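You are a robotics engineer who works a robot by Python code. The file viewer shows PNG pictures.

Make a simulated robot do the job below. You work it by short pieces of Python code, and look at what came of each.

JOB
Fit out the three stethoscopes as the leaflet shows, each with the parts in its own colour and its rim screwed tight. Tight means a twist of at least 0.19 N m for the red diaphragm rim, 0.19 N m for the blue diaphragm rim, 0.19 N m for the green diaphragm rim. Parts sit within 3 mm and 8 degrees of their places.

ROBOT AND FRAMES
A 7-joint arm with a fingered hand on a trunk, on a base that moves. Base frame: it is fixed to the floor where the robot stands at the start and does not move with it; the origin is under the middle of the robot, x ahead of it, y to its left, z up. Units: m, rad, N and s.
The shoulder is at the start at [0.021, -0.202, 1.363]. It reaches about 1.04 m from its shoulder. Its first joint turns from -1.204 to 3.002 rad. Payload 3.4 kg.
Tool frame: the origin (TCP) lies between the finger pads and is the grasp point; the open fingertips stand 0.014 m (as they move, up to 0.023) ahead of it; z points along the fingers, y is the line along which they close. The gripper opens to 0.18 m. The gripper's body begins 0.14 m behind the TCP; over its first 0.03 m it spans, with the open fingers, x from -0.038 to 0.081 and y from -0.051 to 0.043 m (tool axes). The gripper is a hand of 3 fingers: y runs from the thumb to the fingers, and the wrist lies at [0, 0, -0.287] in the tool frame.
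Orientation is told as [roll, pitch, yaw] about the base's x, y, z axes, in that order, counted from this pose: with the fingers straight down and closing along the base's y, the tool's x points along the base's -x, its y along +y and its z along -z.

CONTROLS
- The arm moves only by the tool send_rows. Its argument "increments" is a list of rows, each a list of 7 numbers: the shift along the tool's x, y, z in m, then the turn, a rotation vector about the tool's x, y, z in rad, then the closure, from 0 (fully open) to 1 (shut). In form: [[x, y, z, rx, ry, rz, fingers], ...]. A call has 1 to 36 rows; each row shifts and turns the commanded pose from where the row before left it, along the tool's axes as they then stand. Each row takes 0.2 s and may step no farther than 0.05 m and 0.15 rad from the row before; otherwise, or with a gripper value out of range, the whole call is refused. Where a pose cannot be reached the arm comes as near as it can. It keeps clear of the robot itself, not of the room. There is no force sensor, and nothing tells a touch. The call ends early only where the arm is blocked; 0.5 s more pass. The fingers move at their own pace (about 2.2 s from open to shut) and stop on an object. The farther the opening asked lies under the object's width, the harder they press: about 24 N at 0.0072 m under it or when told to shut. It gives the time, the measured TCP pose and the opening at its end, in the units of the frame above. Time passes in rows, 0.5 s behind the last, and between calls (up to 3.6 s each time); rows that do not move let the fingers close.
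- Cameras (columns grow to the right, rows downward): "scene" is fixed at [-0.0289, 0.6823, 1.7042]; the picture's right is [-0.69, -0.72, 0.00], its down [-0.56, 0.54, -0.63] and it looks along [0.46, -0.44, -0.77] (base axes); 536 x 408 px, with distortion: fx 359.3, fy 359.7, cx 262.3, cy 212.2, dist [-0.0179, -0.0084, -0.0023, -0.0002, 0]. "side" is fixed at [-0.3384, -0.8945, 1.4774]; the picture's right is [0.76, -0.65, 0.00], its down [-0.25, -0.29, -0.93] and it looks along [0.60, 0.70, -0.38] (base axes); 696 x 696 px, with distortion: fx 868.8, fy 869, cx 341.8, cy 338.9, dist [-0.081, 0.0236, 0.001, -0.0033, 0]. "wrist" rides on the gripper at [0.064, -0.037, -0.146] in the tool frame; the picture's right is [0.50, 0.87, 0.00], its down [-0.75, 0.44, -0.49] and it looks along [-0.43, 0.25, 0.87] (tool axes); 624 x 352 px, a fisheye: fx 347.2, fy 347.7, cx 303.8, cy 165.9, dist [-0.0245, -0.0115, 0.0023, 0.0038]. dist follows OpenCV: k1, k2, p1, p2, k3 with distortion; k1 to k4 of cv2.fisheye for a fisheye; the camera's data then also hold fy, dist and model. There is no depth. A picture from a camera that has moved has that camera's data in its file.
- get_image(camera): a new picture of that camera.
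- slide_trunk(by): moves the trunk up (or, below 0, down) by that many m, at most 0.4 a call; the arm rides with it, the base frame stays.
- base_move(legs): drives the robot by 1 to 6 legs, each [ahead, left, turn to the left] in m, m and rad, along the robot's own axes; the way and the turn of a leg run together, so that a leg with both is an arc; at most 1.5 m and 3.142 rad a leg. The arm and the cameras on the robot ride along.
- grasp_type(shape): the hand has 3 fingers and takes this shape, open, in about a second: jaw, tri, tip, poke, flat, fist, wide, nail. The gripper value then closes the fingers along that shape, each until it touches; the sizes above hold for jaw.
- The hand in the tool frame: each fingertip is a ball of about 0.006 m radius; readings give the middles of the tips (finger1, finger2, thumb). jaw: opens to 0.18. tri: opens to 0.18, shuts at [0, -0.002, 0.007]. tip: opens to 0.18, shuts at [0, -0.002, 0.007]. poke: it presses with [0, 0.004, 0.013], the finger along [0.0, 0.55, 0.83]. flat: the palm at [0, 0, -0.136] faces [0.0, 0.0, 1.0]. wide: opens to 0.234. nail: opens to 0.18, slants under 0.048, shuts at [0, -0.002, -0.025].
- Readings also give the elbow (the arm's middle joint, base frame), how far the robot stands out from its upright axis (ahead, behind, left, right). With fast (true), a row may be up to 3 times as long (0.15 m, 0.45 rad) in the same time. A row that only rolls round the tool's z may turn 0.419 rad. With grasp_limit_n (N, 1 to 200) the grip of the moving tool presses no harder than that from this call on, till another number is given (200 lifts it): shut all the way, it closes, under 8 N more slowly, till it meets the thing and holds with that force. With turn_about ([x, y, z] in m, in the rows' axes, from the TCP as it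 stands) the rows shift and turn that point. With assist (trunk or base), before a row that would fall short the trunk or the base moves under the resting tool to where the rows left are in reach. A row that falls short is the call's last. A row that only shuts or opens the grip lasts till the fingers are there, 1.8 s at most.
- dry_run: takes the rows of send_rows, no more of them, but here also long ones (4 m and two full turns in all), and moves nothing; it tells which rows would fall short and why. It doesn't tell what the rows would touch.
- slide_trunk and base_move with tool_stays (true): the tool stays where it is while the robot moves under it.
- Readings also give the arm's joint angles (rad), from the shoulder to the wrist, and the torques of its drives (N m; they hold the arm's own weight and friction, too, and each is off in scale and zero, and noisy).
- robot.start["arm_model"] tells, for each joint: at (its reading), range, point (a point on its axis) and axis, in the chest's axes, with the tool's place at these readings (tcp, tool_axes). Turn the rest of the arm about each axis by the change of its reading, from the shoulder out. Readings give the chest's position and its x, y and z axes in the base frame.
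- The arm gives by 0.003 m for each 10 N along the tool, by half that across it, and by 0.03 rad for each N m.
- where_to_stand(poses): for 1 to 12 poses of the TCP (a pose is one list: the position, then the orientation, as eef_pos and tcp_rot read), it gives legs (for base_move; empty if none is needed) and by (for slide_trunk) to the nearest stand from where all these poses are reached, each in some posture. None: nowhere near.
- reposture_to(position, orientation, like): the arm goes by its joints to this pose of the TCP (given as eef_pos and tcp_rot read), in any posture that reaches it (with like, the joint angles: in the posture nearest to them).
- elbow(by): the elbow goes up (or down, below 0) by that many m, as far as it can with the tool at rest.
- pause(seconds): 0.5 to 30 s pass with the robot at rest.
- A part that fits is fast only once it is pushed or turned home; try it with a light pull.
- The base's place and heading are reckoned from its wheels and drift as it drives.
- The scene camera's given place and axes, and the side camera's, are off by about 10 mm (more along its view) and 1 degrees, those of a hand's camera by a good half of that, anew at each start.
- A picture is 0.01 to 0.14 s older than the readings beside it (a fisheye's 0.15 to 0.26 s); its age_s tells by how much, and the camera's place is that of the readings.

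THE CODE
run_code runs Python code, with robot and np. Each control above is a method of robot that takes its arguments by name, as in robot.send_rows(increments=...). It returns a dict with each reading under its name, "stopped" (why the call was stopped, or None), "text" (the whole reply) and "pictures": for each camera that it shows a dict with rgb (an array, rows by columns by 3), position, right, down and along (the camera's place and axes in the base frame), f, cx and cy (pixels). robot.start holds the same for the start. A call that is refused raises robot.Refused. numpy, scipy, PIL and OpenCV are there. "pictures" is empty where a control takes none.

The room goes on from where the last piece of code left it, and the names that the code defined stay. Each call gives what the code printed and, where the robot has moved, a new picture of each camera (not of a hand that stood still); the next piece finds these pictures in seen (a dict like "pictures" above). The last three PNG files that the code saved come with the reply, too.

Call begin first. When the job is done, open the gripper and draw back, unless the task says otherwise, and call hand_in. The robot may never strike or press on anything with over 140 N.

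Request:
begin()

```text
The code runs in /workdir/runs/start0.
t: 0.0
eef_pos: [0.4061, -0.401, 1.1594]
tcp_rot: [0.001, 0.001, -0.003]
gripper_width: 0.1797
shape: jaw
fingertips: [[0.083, 0.0483, 0.008], [-0.0831, 0.0478, 0.0069], [-0.0004, -0.0967, 0.0075]]
joint angles: [-0.257, 1.934, 0.225, 1.881, -1.253, 1.419, 1.948]
joint torques: [11.31, 16.19, 9.35, -2.87, 0.64, 0.17, 0.07]
elbow: [0.0873, -0.5603, 1.4921]
trunk travel left (down, up): [-0.468, 0.074]
robot x, y, heading: [0.0032, -0.0002, -0.005]
stands out: [0.498, 0.288, 0.263, 0.642]
chest position: [0.0028, -0.0062, 1.3625]
chest axes: [[1.0, -0.0001, -0.0046], [0.0001, 1.0, 0.0028], [0.0046, -0.0028, 1.0]]
at 0 s; pictures: scene, wrist, side
```

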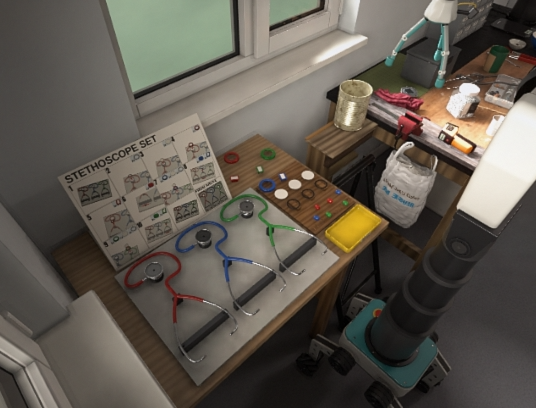

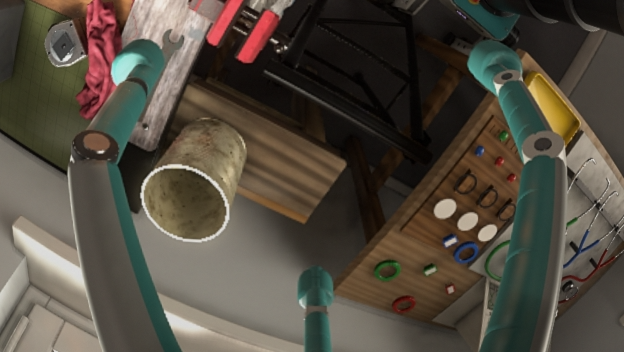

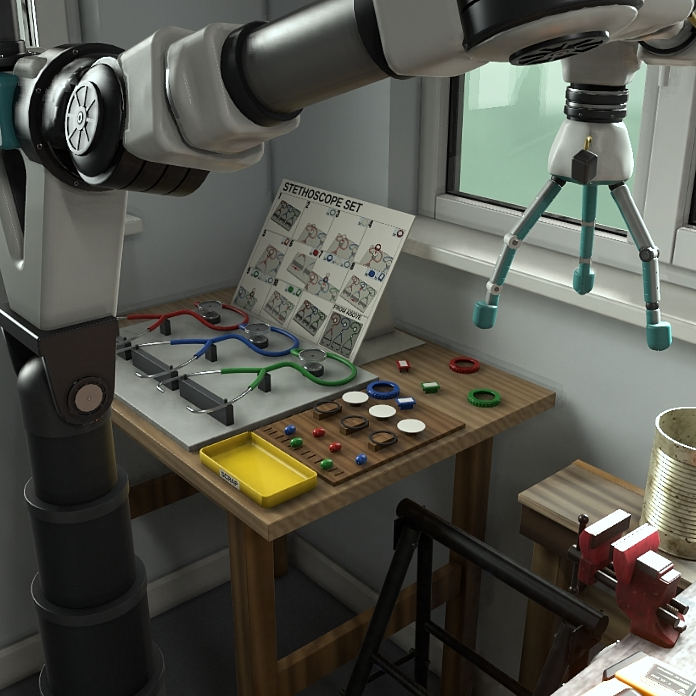

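```python
import numpy as np, cv2
from PIL import Image
s=robot.start
for k,v in s.items():
    if k!='pictures': print(k, v)
for c,p in s['pictures'].items():
    print(c,{k:(v if k!='rgb' else v.shape) for k,v in p.items()})
def crop(img,x0,y0,x1,y1,sc,name):
    im=Image.fromarray(img[y0:y1,x0:x1]).resize((int((x1-x0)*sc),int((y1-y0)*sc)),Image.LANCZOS); im.save(name)
crop(s['pictures']['scene']['rgb'],50,100,400,400,3.5,'a.png')
crop(s['pictures']['side']['rgb'],100,170,560,540,3,'b.png')
```

```text
stopped None
text t: 0.0
eef_pos: [0.4061, -0.401, 1.1594]
tcp_rot: [0.001, 0.001, -0.003]
gripper_width: 0.1797
shape: jaw
fingertips: [[0.083, 0.0483, 0.008], [-0.0831, 0.0478, 0.0069], [-0.0004, -0.0967, 0.0075]]
joint angles: [-0.257, 1.934, 0.225, 1.881, -1.253, 1.419, 1.948]
joint torques: [11.31, 16.19, 9.35, -2.87, 0.64, 0.17, 0.07]
elbow: [0.0873, -0.5603, 1.4921]
trunk travel left (down, up): [-0.468, 0.074]
robot x, y, heading: [0.0032, -0.0002, -0.005]
stands out: [0.498, 0.288, 0.263, 0.642]
chest position: [0.0028, -0.0062, 1.3625]
chest axes: [[1.0, -0.0001, -0.0046], [0.0001, 1.0, 0.0028], [0.0046, -0.0028, 1.0]]
t 0.0
eef_pos [0.4061, -0.401, 1.1594]
tcp_rot [0.001, 0.001, -0.003]
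gripper_width 0.1797
shape jaw
fingertips [[0.083, 0.0483, 0.008], [-0.0831, 0.0478, 0.0069], [-0.0004, -0.0967, 0.0075]]
joint angles [-0.257, 1.934, 0.225, 1.881, -1.253, 1.419, 1.948]
joint torques [11.31, 16.19, 9.35, -2.87, 0.64, 0.17, 0.07]
elbow [0.0873, -0.5603, 1.4921]
trunk travel left (down, up) [-0.468, 0.074]
robot x, y, heading [0.0032, -0.0002, -0.005]
stands out [0.498, 0.288, 0.263, 0.642]
chest position [0.0028, -0.0062, 1.3625]
chest axes [[1.0, -0.0001, -0.0046], [0.0001, 1.0, 0.0028], [0.0046, -0.0028, 1.0]]
arm_model {'at': [-0.25709, 1.93435, 0.22427, 1.88181, -1.2528, 1.41843, 1.94849], 'range': [[-1.15192, 2.96706], [-0.40143, 2.56563], [-2.56563, 2.56563], [0.03491, 2.51327], [-2.86234, 2.86234], [-2.00713, 2.00713], [-3.00197, 3.00197]], 'point': [[0.0177, -0.1221, 0.0009], [0.0177, -0.197, 0.0011], [0.0281, -0.3048, 0.0412], [0.0842, -0.5538, 0.1331], [0.2014, -0.5405, 0.1263], [0.3995, -0.3916, 0.0897], [0.3998, -0.3919, 0.0347]], 'axis': [[0.0, -1.0, 0.0028], [-0.9676, 0.0007, 0.2526], [0.0898, -0.9337, 0.3467], [0.015, 0.3494, 0.9369], [0.9206, 0.3609, -0.1493], [-0.366, 0.9306, -0.0074], [0.0051, -0.0059, -1.0]], 'slides': [False, False, False, False, False, False, False], 'tcp': [0.4009, -0.3933, -0.1975], 'tool_axes': [[-1.0, 0.0029, -0.0051], [0.0029, 1.0, -0.0059], [0.0051, -0.0059, -1.0]]}
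scene {'position': array([-0.0289,  0.6823,  1.7042]), 'right': array([-0.6921, -0.7218,  0.    ]), 'down': array([-0.5579,  0.535 , -0.6344]), 'along': array([ 0.4579, -0.4391, -0.773 ]), 'f': 359.3, 'cx': 262.3, 'cy': 212.2, 'fy': 359.7, 'dist': array([-0.0179, -0.0084, -0.0023, -0.0002,  0.    ]), 'model': 'radial', 'age_s': 0.129, 'rgb': (408, 536, 3)}
wrist {'position': array([ 0.3426, -0.4383,  1.3032]), 'right': array([-4.955e-01,  8.686e-01, -1.000e-04]), 'down': array([0.7562, 0.4314, 0.4921]), 'along': array([ 0.4274,  0.2438, -0.8706]), 'f': 347.2, 'cx': 303.8, 'cy': 165.9, 'fy': 347.7, 'dist': array([-0.0245, -0.0115,  0.0023,  0.0038]), 'model': 'fisheye', 'age_s': 0.2, 'rgb': (352, 624, 3)}
side {'position': array([-0.3384, -0.8945,  1.4774]), 'right': array([ 0.7591, -0.651 ,  0.    ]), 'down': array([-0.2455, -0.2863, -0.9261]), 'along': array([ 0.6029,  0.703 , -0.3772]), 'f': 868.8, 'cx': 341.8, 'cy': 338.9, 'fy': 869.0, 'dist': array([-0.081 ,  0.0236,  0.001 , -0.0033,  0.    ]), 'model': 'radial', 'age_s': 0.127, 'rgb': (696, 696, 3)}
at 0 s; pictures: a.png, b.png
```

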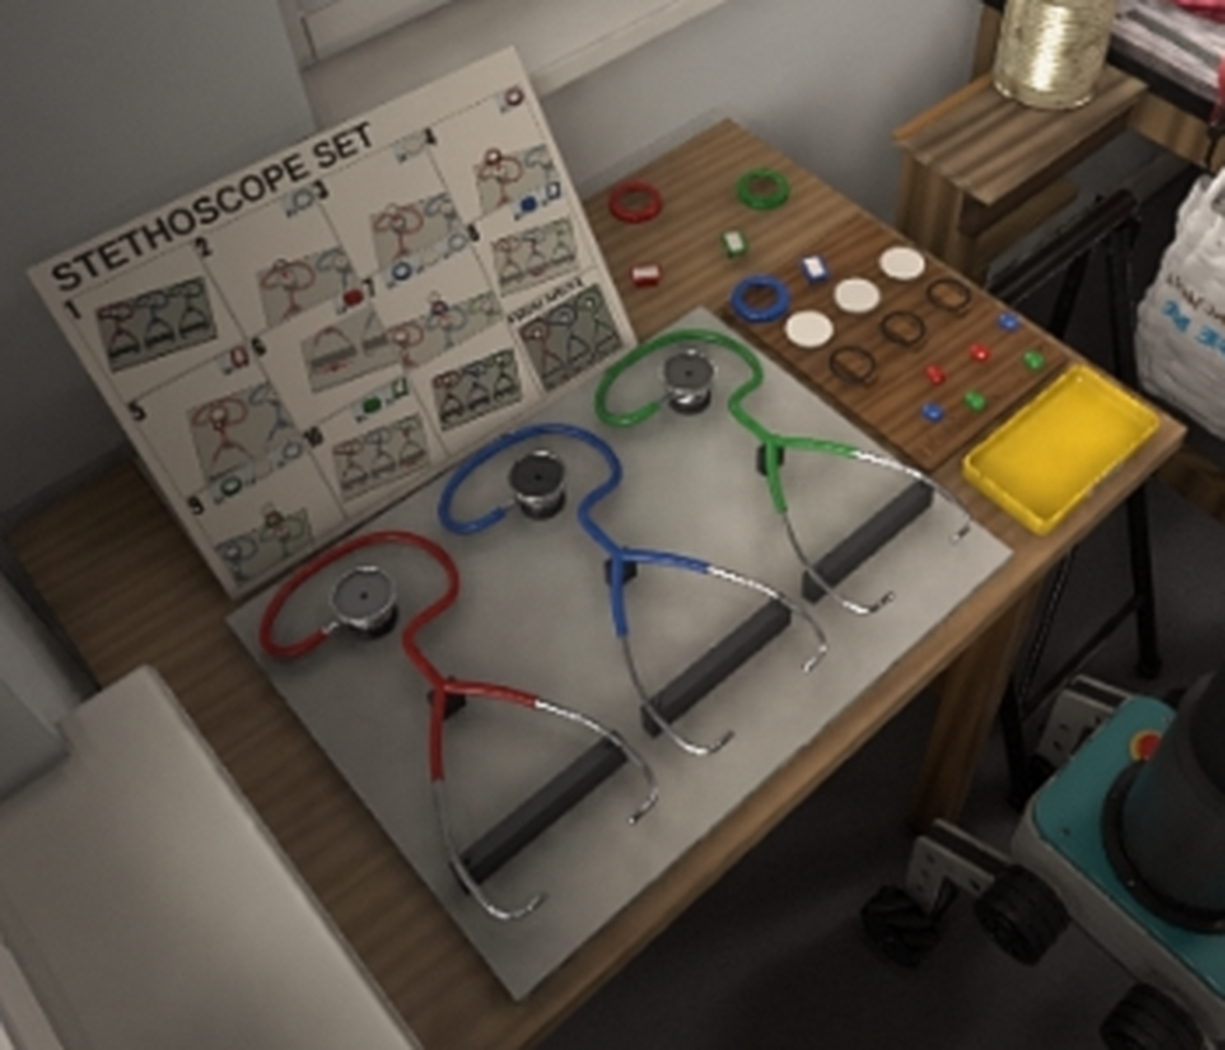

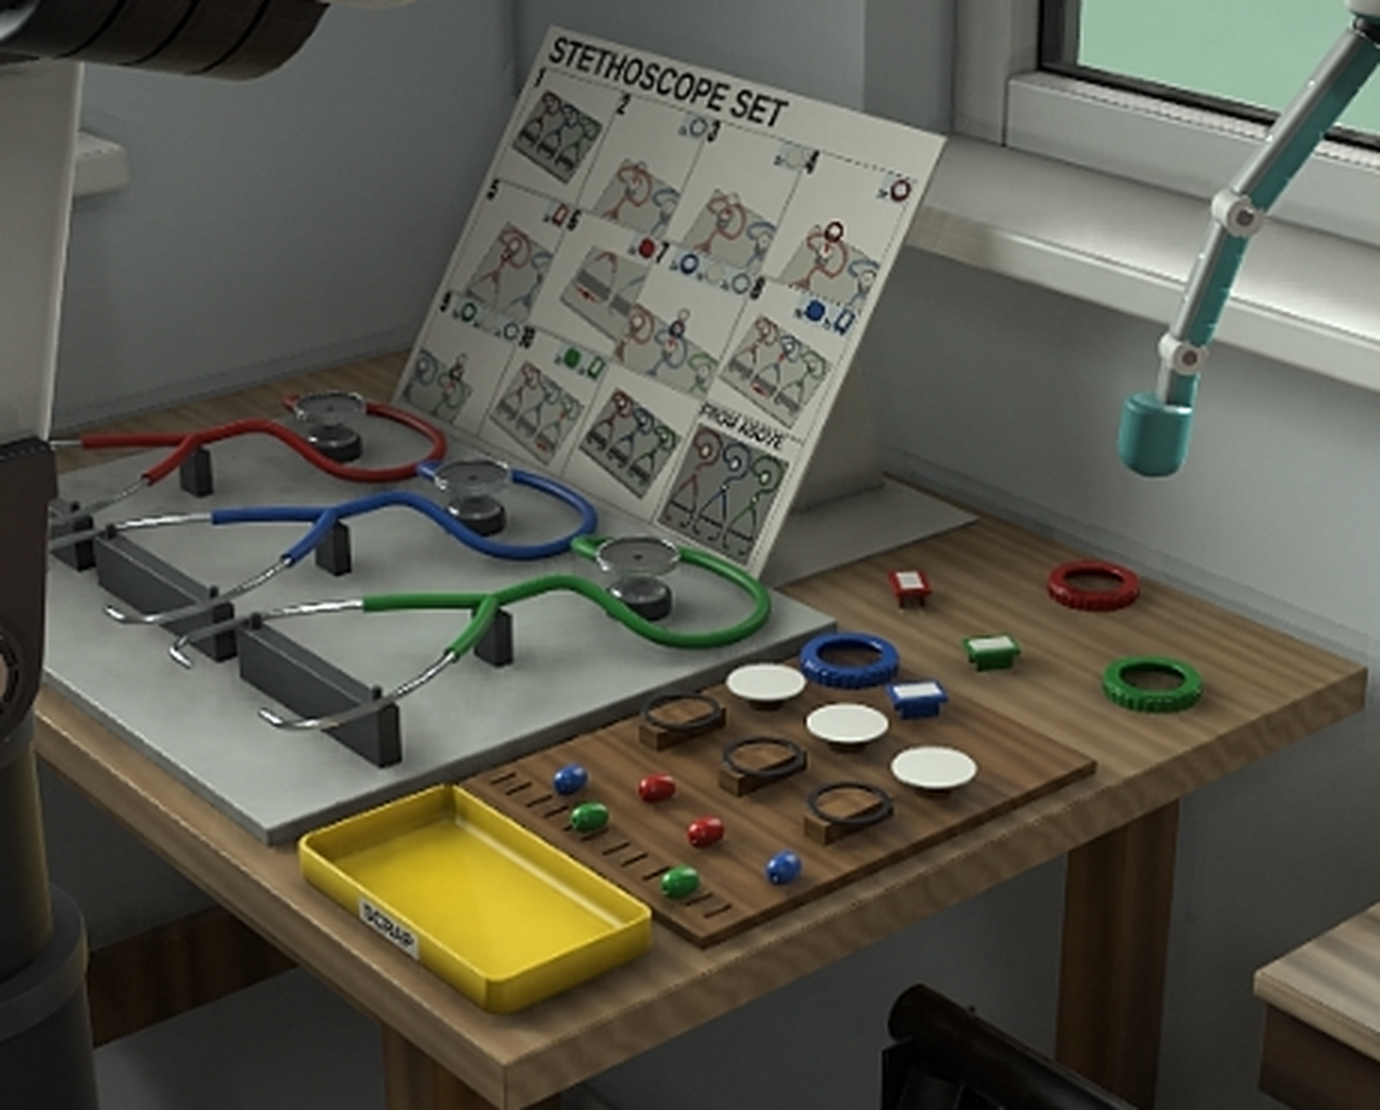

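```python
from scipy.spatial.transform import Rotation as Rot
import time
R0=np.diag([-1.,1,-1])
def R_of(rpy): return Rot.from_euler('xyz',rpy).as_matrix()@R0
def rpy_of(R): return Rot.from_matrix(R@R0.T).as_euler('xyz')
def Kof(p): return np.array([[p['f'],0,p['cx']],[0,p['fy'],p['cy']],[0,0,1.]])
def Rc(p):
    M=np.array([p['right'],p['down'],p['along']]).T
    U,_,Vt=np.linalg.svd(M); return U@Vt
def undist(p,uv):
    uv=np.asarray(uv,float).reshape(-1,1,2)
    if p['model']=='fisheye': n=cv2.fisheye.undistortPoints(uv,Kof(p),np.array(p['dist'][:4],float))
    else: n=cv2.undistortPoints(uv,Kof(p),np.array(p['dist'],float))
    return n.reshape(-1,2)
def ray(p,uv):
    n=undist(p,uv); d=np.c_[n,np.ones(len(n))]@Rc(p).T
    d/=np.linalg.norm(d,axis=1)[:,None]
    return d if np.ndim(uv)>1 else d[0]
def proj(p,X):
    X=np.asarray(X,float); one=X.ndim==1
    Xc=(X.reshape(-1,3)-p['position'])@Rc(p)
    if p['model']=='fisheye':
        r=np.hypot(Xc[:,0],Xc[:,1]); th=np.arctan2(r,Xc[:,2]); k=p['dist']
        td=th*(1+k[0]*th**2+k[1]*th**4+k[2]*th**6+k[3]*th**8); sc=td/np.maximum(r,1e-12)
        uv=np.c_[p['f']*Xc[:,0]*sc+p['cx'],p['fy']*Xc[:,1]*sc+p['cy']]
    else:
        uv=cv2.projectPoints(Xc,np.zeros(3),np.zeros(3),Kof(p),np.array(p['dist'],float))[0].reshape(-1,2)
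    return uv[0] if one else uv
def onz(p,uv,z):
    d=ray(p,uv); o=np.array(p['position'])
    return o+d*((z-o[2])/d[...,2])[...,None]
def tri(obs):
    A=np.zeros((3,3));b=np.zeros(3)
    for p,uv in obs:
        d=ray(p,uv);M=np.eye(3)-np.outer(d,d);A+=M;b+=M@p['position']
    X=np.linalg.solve(A,b)
    return X,[np.round(proj(p,X)-uv,1) for p,uv in obs]
np.set_printoptions(precision=4,suppress=True,linewidth=160)
SC=s['pictures']['scene'];SD=s['pictures']['side'];W0=s['pictures']['wrist']
a=lambda x,y:(50+(x+.5)/3.5-.5,100+(y+.5)/3.5-.5)
b=lambda x,y:(100+(x+.5)/3-.5,170+(y+.5)/3-.5)
pts={'tab far R':((727,119),(1366,668)),'tab near R':((1186,430),(505,1068)),'redrim':((635,200),(1094,582)),'greenrim':((763,187),(1152,680)),'bluerim':((760,297),(850,657)),
'd1':((809,329),(765,683)),'d2':((857,295),(847,723)),'d3':((902,263),(934,767)),'chest g':((688,371),(639,552)),'chest b':((538,475),(473,474)),'chest r':((363,594),(330,405)),
'leaf TL':((27,270),(551,27)),'leaf TR':((514,45),(947,137)),'board NR':((1013,551),(270,835)),'board FR':((699,308),(836,624)),'Yg':((771,440),(490,601)),'Yb':((619,552),(333,514)),'Yr':((443,685),(196,438))}
for k,(u,v) in pts.items(): print(k,*tri([(SC,a(*u)),(SD,b(*v))]))
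```

```text
tab far R [ 0.821  -0.1004  0.8108] [array([-0.9, -3.9]), array([-5.6,  6.9])]
tab near R [ 0.2075 -0.0917  0.8098] [array([-1.9, -3.6]), array([-8.2,  5.6])]
redrim [0.7777 0.0728 0.8219] [array([-1. , -3.6]), array([-4.8,  5.6])]
greenrim [ 0.7009 -0.0398  0.8206] [array([-1. , -3.7]), array([-5.5,  6.2])]
bluerim [0.5804 0.0826 0.8299] [array([-1.2, -3.7]), array([-5.3,  5.4])]
d1 [0.5151 0.0821 0.8349] [array([-1.3, -3.7]), array([-5.6,  5.3])]
d2 [0.515  0.0161 0.8347] [array([-1.3, -3.8]), array([-6.1,  5.9])]
d3 [ 0.5152 -0.0494  0.8337] [array([-1.3, -3.9]), array([-6.5,  6.4])]
chest g [0.5348 0.2163 0.8653] [array([-1.3, -3.7]), array([-4.9,  4.7])]
chest b [0.5347 0.383  0.8665] [array([-1.3, -3.5]), array([-4.2,  3.7])]
chest r [0.5361 0.5508 0.8679] [array([-1.2, -3.2]), array([-3.5,  2.9])]
leaf TL [0.7797 0.6119 1.0835] [array([-1.3, -3.4]), array([-2.4,  3.2])]
leaf TR [0.7638 0.1955 1.0799] [array([-1.1, -4.5]), array([-3.9,  5.9])]
board NR [0.2289 0.1339 0.8249] [array([-1.7, -3.2]), array([-5.9,  3.7])]
board FR [0.615  0.1312 0.8234] [array([-1.2, -3.6]), array([-5. ,  5.1])]
Yg [0.4284 0.2182 0.8655] [array([-1.4, -3.5]), array([-5. ,  4.2])]
Yb [0.4304 0.3837 0.8675] [array([-1.4, -3.4]), array([-4.4,  3.4])]
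Yr [0.431  0.5507 0.8697] [array([-1.5, -3.8]), array([-4.3,  3. ])]
at 0 s; pictures: none, as the robot has not moved
```

```python
crop(SC['rgb'],270,250,470,408,6,'a.png')
crop(SD['rgb'],0,400,400,696,3,'b.png')
for uv in [(308,362),(340,361),(377,393),(345,335),(380,300),(440,360)]:
    print(uv,onz(SC,uv,0.06),onz(SC,uv,0.3))
print('sill',tri([(SC,(92,290)),(SD,(141,217))]))
print('tab',onz(SC,(50,250),0.81),onz(SC,(180,405),0.81))
P=[[0.53,0.55,0.87,0,0,0],[0.78,0.07,0.82,0,0,0],[0.7,-0.04,0.82,0,0,0],[0.25,0.58,0.87,0,0,0],[0.36,-0.05,0.83,0,0,0],[0.25,0.2,0.87,0,0,0]]
print(robot.where_to_stand(poses=P))
print([m for m in dir(robot) if not m.startswith('_')])
```

```text
(308, 362) [0.1854 0.1963 0.06  ] [0.1541 0.2672 0.3   ]
(340, 361) [0.0895 0.0908 0.06  ] [0.0722 0.1772 0.3   ]
(377, 393) [-0.1026  0.0823  0.06  ] [-0.0918  0.1699  0.3   ]
(345, 335) [ 0.1472 -0.0184  0.06  ] [0.1215 0.0839 0.3   ]
(380, 300) [ 0.1359 -0.2829  0.06  ] [ 0.1119 -0.142   0.3   ]
(440, 360) [-0.2203 -0.2328  0.06  ] [-0.1923 -0.0993  0.3   ]
sill (array([0.4731, 0.6961, 1.0338]), [array([-1.7, -4.5]), array([-3.8,  3.1])])
tab [0.8332 0.7332 0.81  ] [0.2237 0.6965 0.81  ]
{'stopped': None, 'text': 'legs: [[0.075, 0.225, 0.0], [0.0, 0.0, 0.524]]\nby: 0.0', 'legs': [[0.075, 0.225, 0.0], [0.0, 0.0, 0.524]], 'by': 0.0, 'pictures': {}}
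['Refused', 'start']
at 0 s; pictures: scene, wrist, side, a.png, b.png
```

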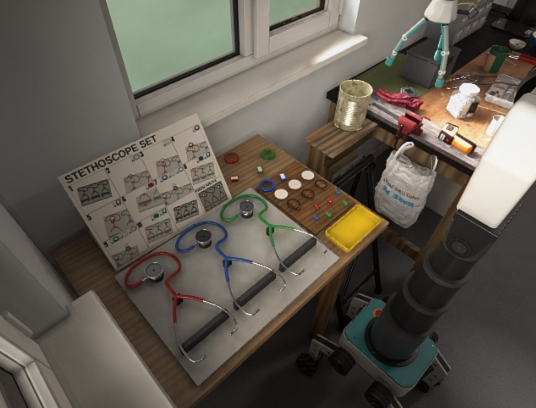

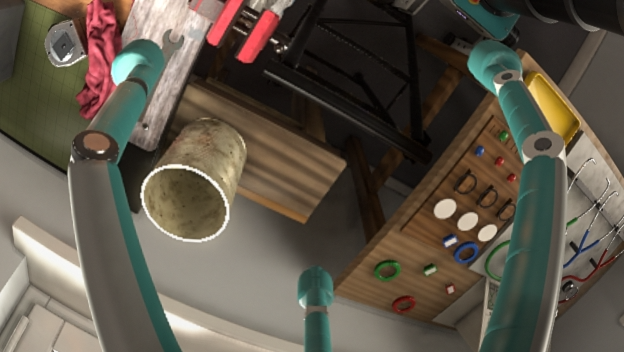

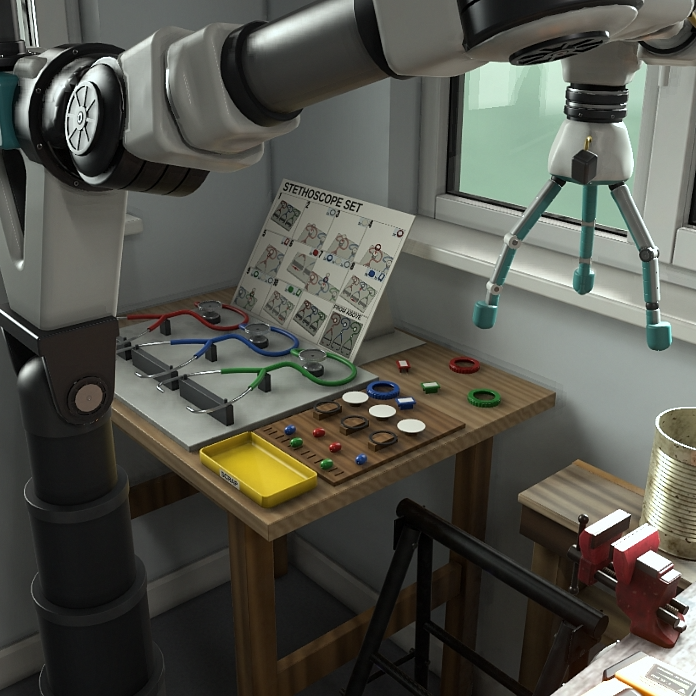

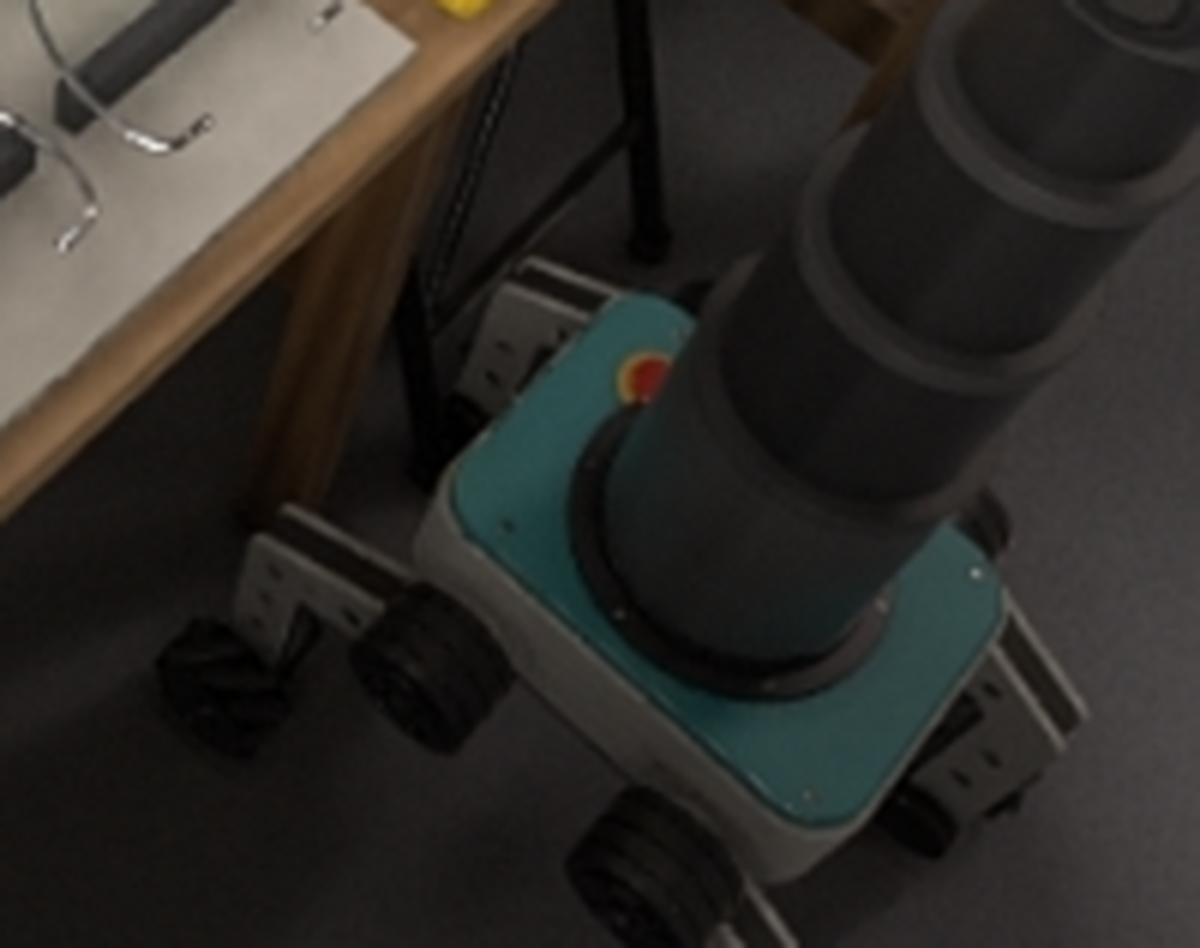

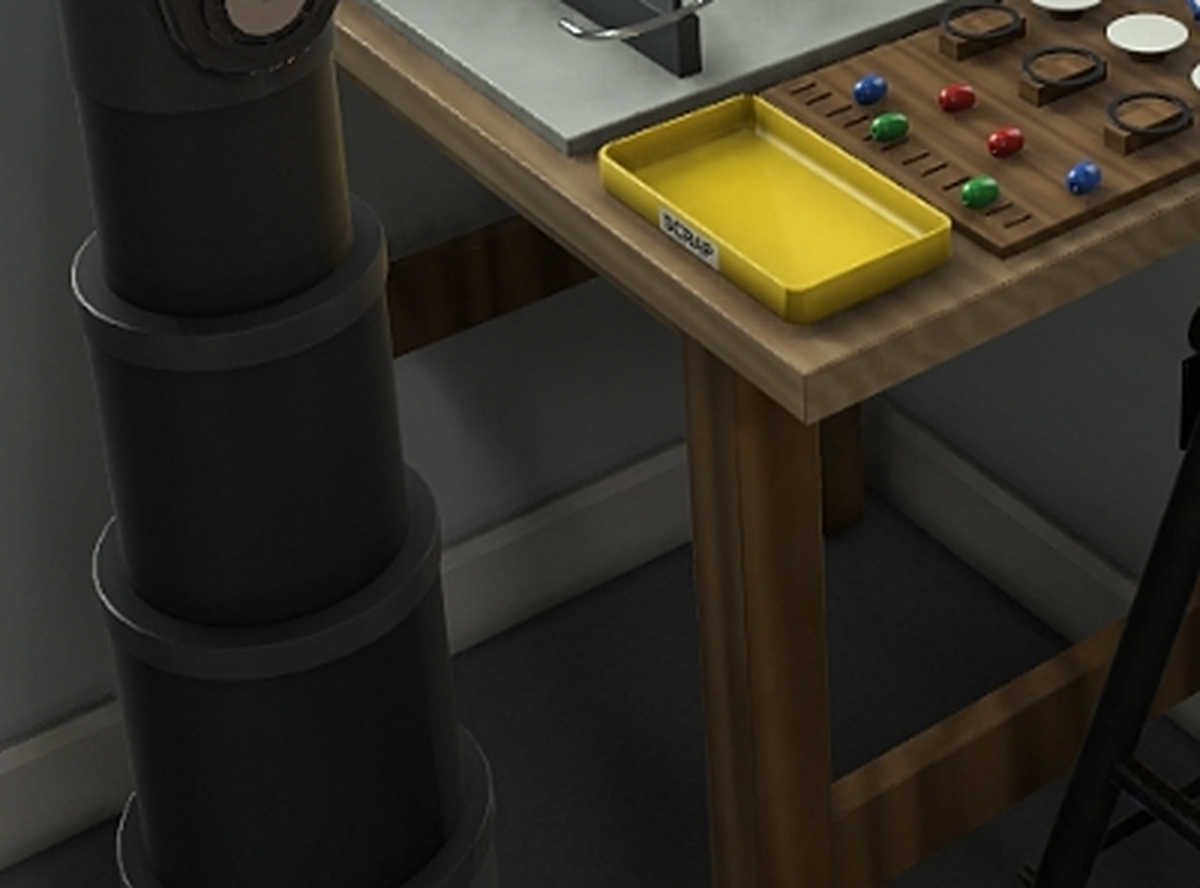

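```python
AM=s['arm_model'];q0=np.array(AM['at']);PT=np.array(AM['point']);AX=np.array(AM['axis']);AX/=np.linalg.norm(AX,axis=1)[:,None];RG=np.array(AM['range'])
T0R=np.array(AM['tool_axes']).T;T0p=np.array(AM['tcp'])
def fk(q,full=False):
    R=np.eye(3);p=np.zeros(3);P=[];A=[]
    for i in range(7):
        P.append(R@PT[i]+p);A.append(R@AX[i])
        Ri=Rot.from_rotvec(AX[i]*(q[i]-q0[i])).as_matrix()
        p=p+R@(PT[i]-Ri@PT[i]);R=R@Ri
    if full: return R@T0p+p,R@T0R,np.array(P),np.array(A)
    return R@T0p+p,R@T0R
def ik(pc,Rcst,q,it=150):
    q=np.array(q,float)
    for _ in range(it):
        p,R,P,A=fk(q,True)
        e=np.r_[pc-p,0.3*Rot.from_matrix(Rcst@R.T).as_rotvec()]
        if np.linalg.norm(e)<2e-4: break
        J=np.r_[np.cross(A,p-P).T,0.3*A.T]
        dq=J.T@np.linalg.solve(J@J.T+1e-3*np.eye(6),e)
        dq*=min(1,0.3/np.abs(dq).max())
        q=np.clip(q+dq,RG[:,0]+0.03,RG[:,1]-0.03)
    return q,np.linalg.norm(e)
print(fk(np.zeros(7),True))
crop(SD['rgb'],450,60,696,370,4,'a.png')
crop(W0['rgb'],0,0,624,352,2.2,'b.png')
```

```text
(array([ 0.0194, -0.2663, -1.0261]), array([[-0.    ,  1.    ,  0.0016],
       [ 1.    ,  0.0001, -0.0029],
       [-0.0029,  0.0016, -1.    ]]), array([[ 0.0177, -0.1221,  0.0009],
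       [ 0.0177, -0.197 ,  0.0011],
       [ 0.0179, -0.1974, -0.1144],
       [ 0.0504, -0.1981, -0.3837],
       [ 0.0185, -0.1985, -0.4975],
       [ 0.019 , -0.2655, -0.7388],
       [ 0.019 , -0.2657, -0.7938]]), array([[ 0.    , -1.    ,  0.0028],
       [-1.    , -0.    , -0.0017],
       [ 0.0017, -0.0028, -1.    ],
       [ 0.    , -1.    ,  0.0029],
       [ 0.0017, -0.0029, -1.    ],
       [-0.    , -1.    ,  0.0029],
       [ 0.0016, -0.0029, -1.    ]]))
at 0 s; pictures: a.png, b.png
```

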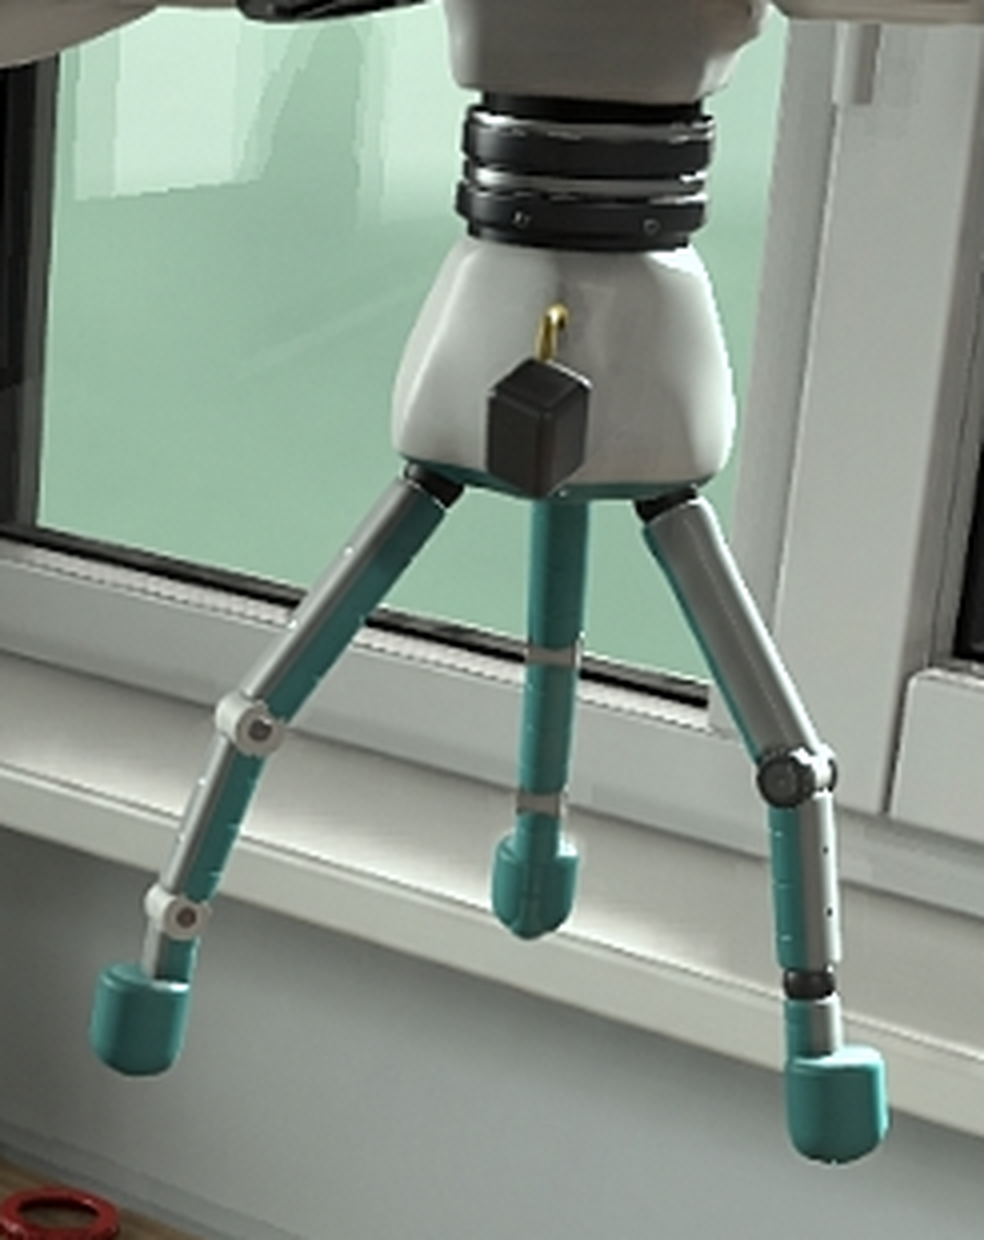

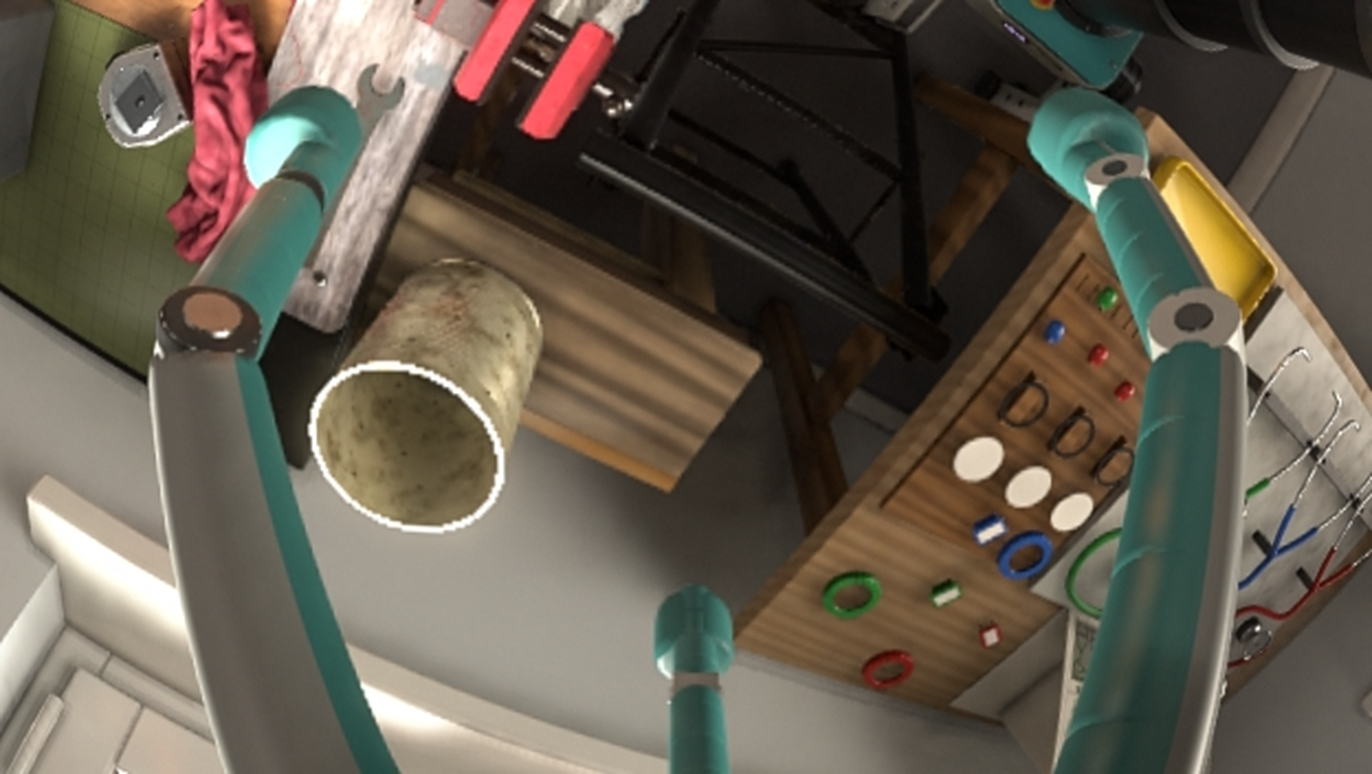

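```python
def Rz(a): return Rot.from_euler('z',a).as_matrix()
def Ry(a): return Rot.from_euler('y',a).as_matrix()
def Rx(a): return Rot.from_euler('x',a).as_matrix()
targets={'chR':(0.535,0.55,0.87),'chRhi':(0.535,0.55,0.97),'rimR':(0.78,0.07,0.82),'rimRhi':(0.78,0.07,0.95),'earR':(0.25,0.60,0.87),'earB':(0.25,0.383,0.87),'earG':(0.25,0.18,0.87),'tip':(0.34,-0.04,0.83),'earGhi':(0.25,0.2,0.95)}
def test_stand(x,y,h):
    out=[]
    for k,p in targets.items():
        r=''
        for yaw in [0,np.pi/2,np.pi,-np.pi/2]:
            pp=Rz(-h)@(np.array(p)-[x,y,0])
            w=robot.where_to_stand(poses=[list(map(float,pp))+[0,0,float(yaw-h)]])
            r+= 'N' if w['legs'] is None else ('o' if (len(w['legs'])==0 and abs(w['by'])<1e-6) else ('t' if len(w['legs'])==0 else 'x'))
        out.append(k+':'+r)
    return ' '.join(out)
t=time.time()
for st in [(0.05,0.3,0),(0.02,0.28,0.5),(0.0,0.3,0.8),(0.05,0.3,0.3)]:
    print(st,test_stand(*st),time.time()-t)
```

```text
(0.05, 0.3, 0) chR:tttt chRhi:xxxx rimR:tttt rimRhi:xxxx earR:oooo earB:oooo earG:ooox tip:oooo earGhi:oooo 8.690221071243286
(0.02, 0.28, 0.5) chR:tttt chRhi:oooo rimR:tttt rimRhi:xxxx earR:oooo earB:oooo earG:xxxx tip:oooo earGhi:xxxx 18.323883295059204
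(0.0, 0.3, 0.8) chR:oooo chRhi:oooo rimR:xxxx rimRhi:xxxx earR:oooo earB:oooo earG:xxxx tip:oooo earGhi:xxxx 29.291712760925293
(0.05, 0.3, 0.3) chR:tttt chRhi:oooo rimR:tttt rimRhi:xxxx earR:oooo earB:oooo earG:xxxx tip:oooo earGhi:xxxx 38.16437864303589
at 0 s; pictures: scene, wrist, side
```

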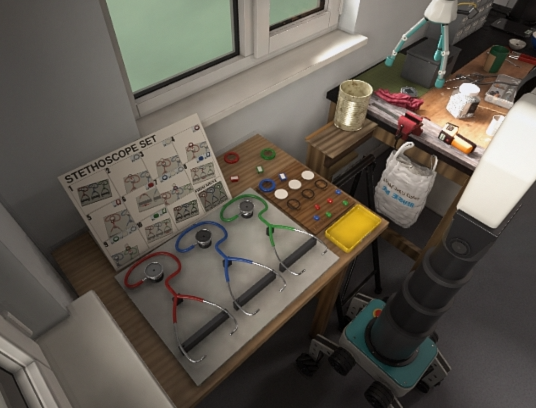

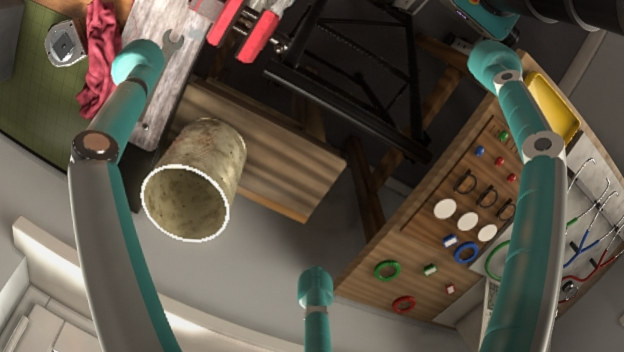

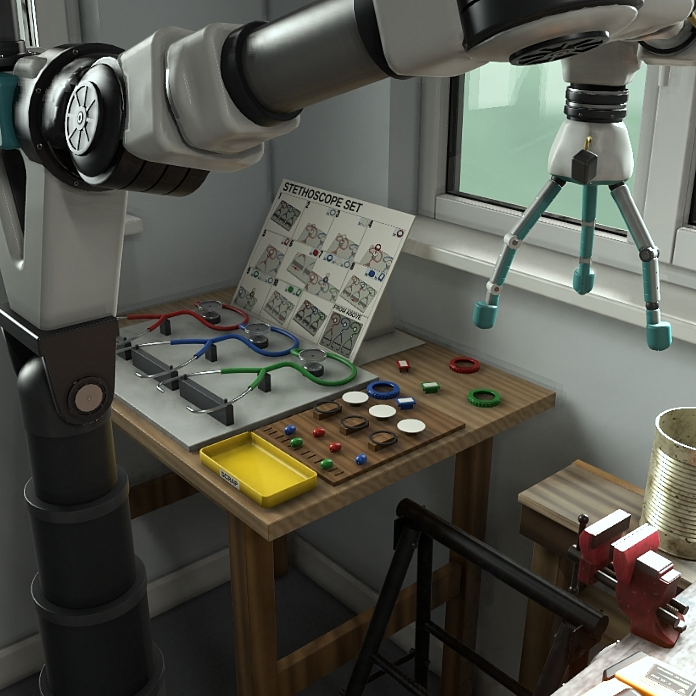

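```python
import pickle,os
class St: pass
S=St(); S.r=s; S.g=0.0
S.p=np.array(s['eef_pos']); S.R=R_of(s['tcp_rot'])   # commanded (tracked)
def meas(r=None):
    r=r or S.r
    return np.array(r['eef_pos']),R_of(r['tcp_rot'])
def sync():
    S.p,S.R=meas()
def mkrows(p0,Ra,p1,Rb,g0,g1,step=0.03,rstep=0.1,n=None):
    rv=Rot.from_matrix(Rb@Ra.T).as_rotvec()
    if n is None: n=max(1,int(np.ceil(max(np.linalg.norm(p1-p0)/step,np.linalg.norm(rv)/rstep)-1e-9)))
    rows=[];p=p0;R=Ra
    for i in range(1,n+1):
        pn=p0+(p1-p0)*i/n;Rn=Rot.from_rotvec(rv*i/n).as_matrix()@Ra
        rows.append([float(x) for x in np.r_[R.T@(pn-p),Rot.from_matrix(R.T@Rn).as_rotvec(),g0+(g1-g0)*i/n]])
        p,R=pn,Rn
    return rows
def send(rows,**kw):
    for i in range(0,len(rows),36):
        ch=rows[i:i+36]
        r=robot.send_rows(increments=ch,**kw); S.r=r
        for w in ch:
            S.p=S.p+S.R@np.array(w[:3]); S.R=S.R@Rot.from_rotvec(w[3:6]).as_matrix(); S.g=w[6]
        if r['stopped']:
            print('STOPPED',r['stopped']); sync(); return r
    return r
def rep(tag=''):
    p,R=meas(); r=S.r
    print(tag,'t',r['t'],'pos',p,'rpy',np.array(r['tcp_rot']),'err mm',np.round((p-S.p)*1000,1),'rot',np.round(Rot.from_matrix(R@S.R.T).as_rotvec(),3),'w',r['gripper_width'],'q',np.round(r['joint angles'],2))
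def go(p=None,R=None,g=None,step=0.03,rstep=0.1,n=None,v=True,**kw):
    p=S.p if p is None else np.array(p,float); R=S.R if R is None else R; g=S.g if g is None else g
    r=send(mkrows(S.p,S.R,p,R,g,g,step,rstep,n),**kw)
    if v: rep()
    return r
def Ryaw(y): return Rz(y)@R0
def dry(p,R):
    rows=mkrows(S.p,S.R,np.array(p,float),R,S.g,S.g,n=12)
    return robot.dry_run(increments=rows)['text']
print(dry([0.38,-0.1,1.2],Ryaw(1.0)))
r=go([0.38,-0.1,1.2],Ryaw(1.0))
print(r['text'])
print(dry([0.38,0.15,1.2],Ryaw(2.1)))
```

```text
every row is in reach
fingertips at the last pose, as now bent (base frame): [[0.293, -0.146, 1.194], [0.382, -0.006, 1.194], [0.459, -0.154, 1.194]]
 t 3.5 pos [ 0.377  -0.1032  1.1995] rpy [-0.001  0.002  1.002] err mm [-3.  -3.2 -0.5] rot [-0.002  0.     0.002] w 0.1797 q [-0.72  2.49  0.89  2.06 -1.02  1.23  1.65]
t: 3.5
eef_pos: [0.377, -0.1032, 1.1995]
tcp_rot: [-0.001, 0.002, 1.002]
gripper_width: 0.1797
shape: jaw
fingertips: [[0.083, 0.0483, 0.008], [-0.0831, 0.0478, 0.0069], [-0.0004, -0.0967, 0.0075]]
joint angles: [-0.717, 2.491, 0.89, 2.061, -1.018, 1.232, 1.651]
joint torques: [16.57, 4.14, 7.91, -4.02, 0.71, 0.03, 0.05]
elbow: [0.2506, -0.4166, 1.5898]
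joints allow a turn about the tool's z of: [1.396, -4.712]
trunk travel left (down, up): [-0.468, 0.074]
robot x, y, heading: [0.0032, -0.0003, -0.005]
stands out: [0.488, 0.288, 0.264, 0.503]
chest position: [0.0039, -0.0077, 1.364]
chest axes: [[1.0, 0.0, -0.005], [0.0, 1.0, 0.0038], [0.005, -0.0038, 1.0]]
would fall short: row 4, 5, 6, 7, 8, 9, 10, 11, 12 (row 4: joint 1, 2 at its end (1 is at the shoulder); short by 0.013 m and 0.052 rad; another posture of the arm reaches the last pose; with assist the robot looks for a place from which the rows are in reach)
fingertips at the last pose, as now bent (base frame): [[0.378, 0.052, 1.194], [0.295, 0.195, 1.194], [0.461, 0.196, 1.194]]
at 4 s; pictures: scene, wrist, side
```

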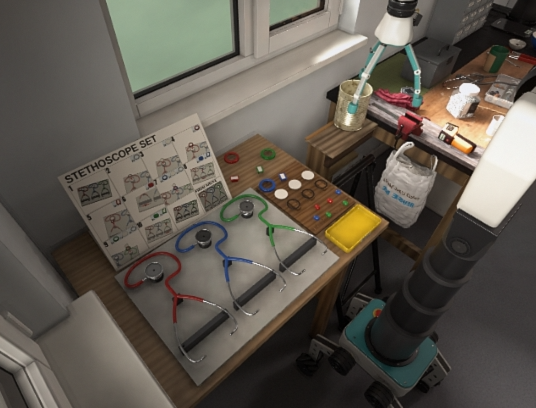

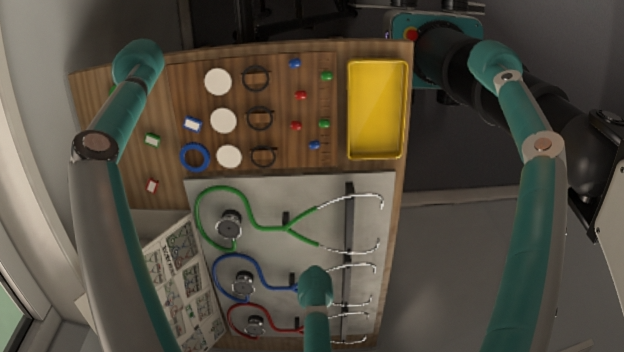

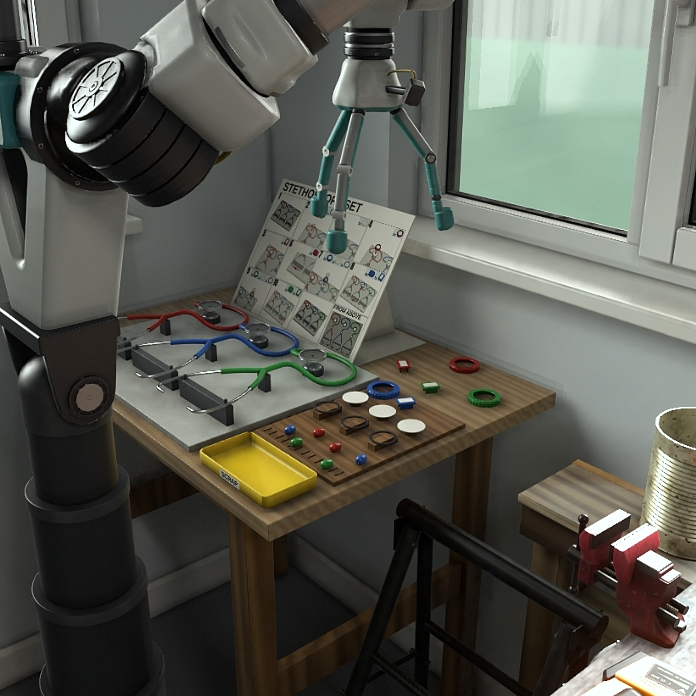

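```python
W1=seen['wrist']
print(onz(W1,[(420,120),(500,130),(560,170),(420,190),(560,190),(560,30)],0.0))
r=robot.base_move(legs=[[-0.08,0,0],[0,0.32,0],[0.10,0,0]]);S.r=r;sync()
print(r['text'])
```

```text
[[-0.1003  0.3747  0.    ]
 [-0.5269  0.4259  0.    ]
 [-1.0326  0.6705 -0.    ]
 [-0.1431  0.7377  0.    ]
 [-1.0923  0.8099  0.    ]
 [-0.8186 -0.0947  0.    ]]
t: 8.0
eef_pos: [0.3935, 0.2405, 1.2014]
tcp_rot: [-0.008, 0.011, 1.01]
gripper_width: 0.1797
shape: jaw
fingertips: [[0.083, 0.0483, 0.008], [-0.0831, 0.0478, 0.0069], [-0.0004, -0.0967, 0.0075]]
joint angles: [-0.714, 2.466, 0.881, 2.068, -1.025, 1.236, 1.637]
joint torques: [15.91, 2.95, 7.43, -4.02, 0.63, 0.2, 0.06]
elbow: [0.2619, -0.0937, 1.5868]
trunk travel left (down, up): [-0.469, 0.073]
robot x, y, heading: [0.0137, 0.3245, 0.001]
stands out: [0.488, 0.286, 0.268, 0.486]
chest position: [0.0187, 0.3442, 1.3627]
chest axes: [[1.0, 0.0071, -0.0053], [-0.0072, 0.9999, -0.0121], [0.0052, 0.0121, 0.9999]]
at 8 s; pictures: scene, wrist, side
```

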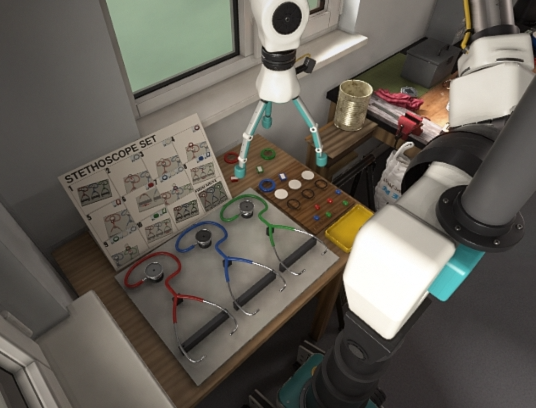

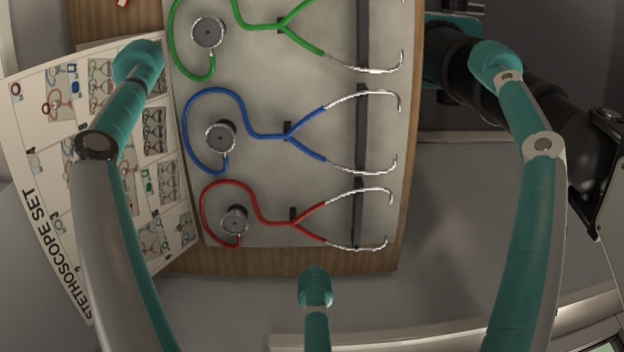

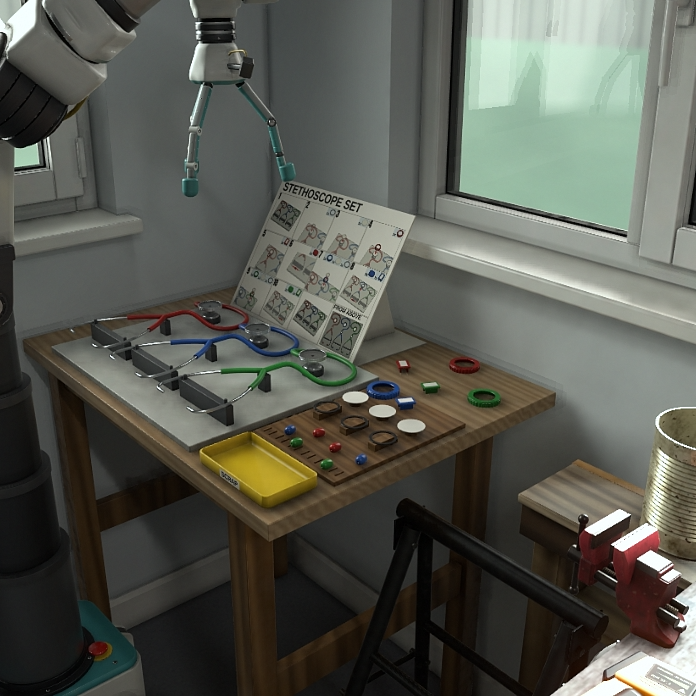

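```python
r=robot.pause(seconds=3);S.r=r;sync();print(r['text'])
SN=[]
def snap(tag='',cam='wrist'):
    r=robot.get_image(camera=cam); p=dict(r['pictures'][cam]); p['tag']=tag
    p['r']={k:v for k,v in r.items() if k!='pictures'}; p['last']={k:v for k,v in S.r.items() if k!='pictures'}
    SN.append(p); return p
p=snap('t'); print(p['r'])
pt,Rt=meas()
CNp=Rt.T@(p['position']-pt); CNR=Rt.T@Rc(p); print(CNp,CNR)
pt0,Rt0=meas(s);print(Rt0.T@(W0['position']-pt0),Rt0.T@Rc(W0))
```

```text
t: 11.0
eef_pos: [0.394, 0.2101, 1.1976]
tcp_rot: [0.008, -0.013, 1.007]
gripper_width: 0.1797
shape: jaw
fingertips: [[0.083, 0.0483, 0.008], [-0.0831, 0.0478, 0.0069], [-0.0004, -0.0967, 0.0075]]
joint angles: [-0.721, 2.513, 0.897, 2.054, -1.009, 1.229, 1.663]
joint torques: [16.35, 4.34, 8.38, -4.04, 0.58, -0.01, -0.1]
elbow: [0.2668, -0.0829, 1.5937]
trunk travel left (down, up): [-0.469, 0.073]
robot x, y, heading: [0.0167, 0.3229, 0.008]
stands out: [0.489, 0.287, 0.269, 0.524]
chest position: [0.0204, 0.295, 1.3629]
chest axes: [[1.0, 0.0068, -0.0054], [-0.0067, 0.9997, 0.0222], [0.0056, -0.0222, 0.9997]]
{'stopped': None, 'text': 'taken', 'taken': ''}
[ 0.0647 -0.0368 -0.145 ] [[ 0.4999 -0.7548 -0.4247]
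 [ 0.8661  0.4355  0.2453]
 [-0.0002 -0.4905  0.8714]]
[ 0.0635 -0.0373 -0.1438] [[ 0.4981 -0.7544 -0.4276]
 [ 0.8671  0.4342  0.2442]
 [ 0.0014 -0.4924  0.8704]]
at 11 s; pictures: scene, wrist, side
```

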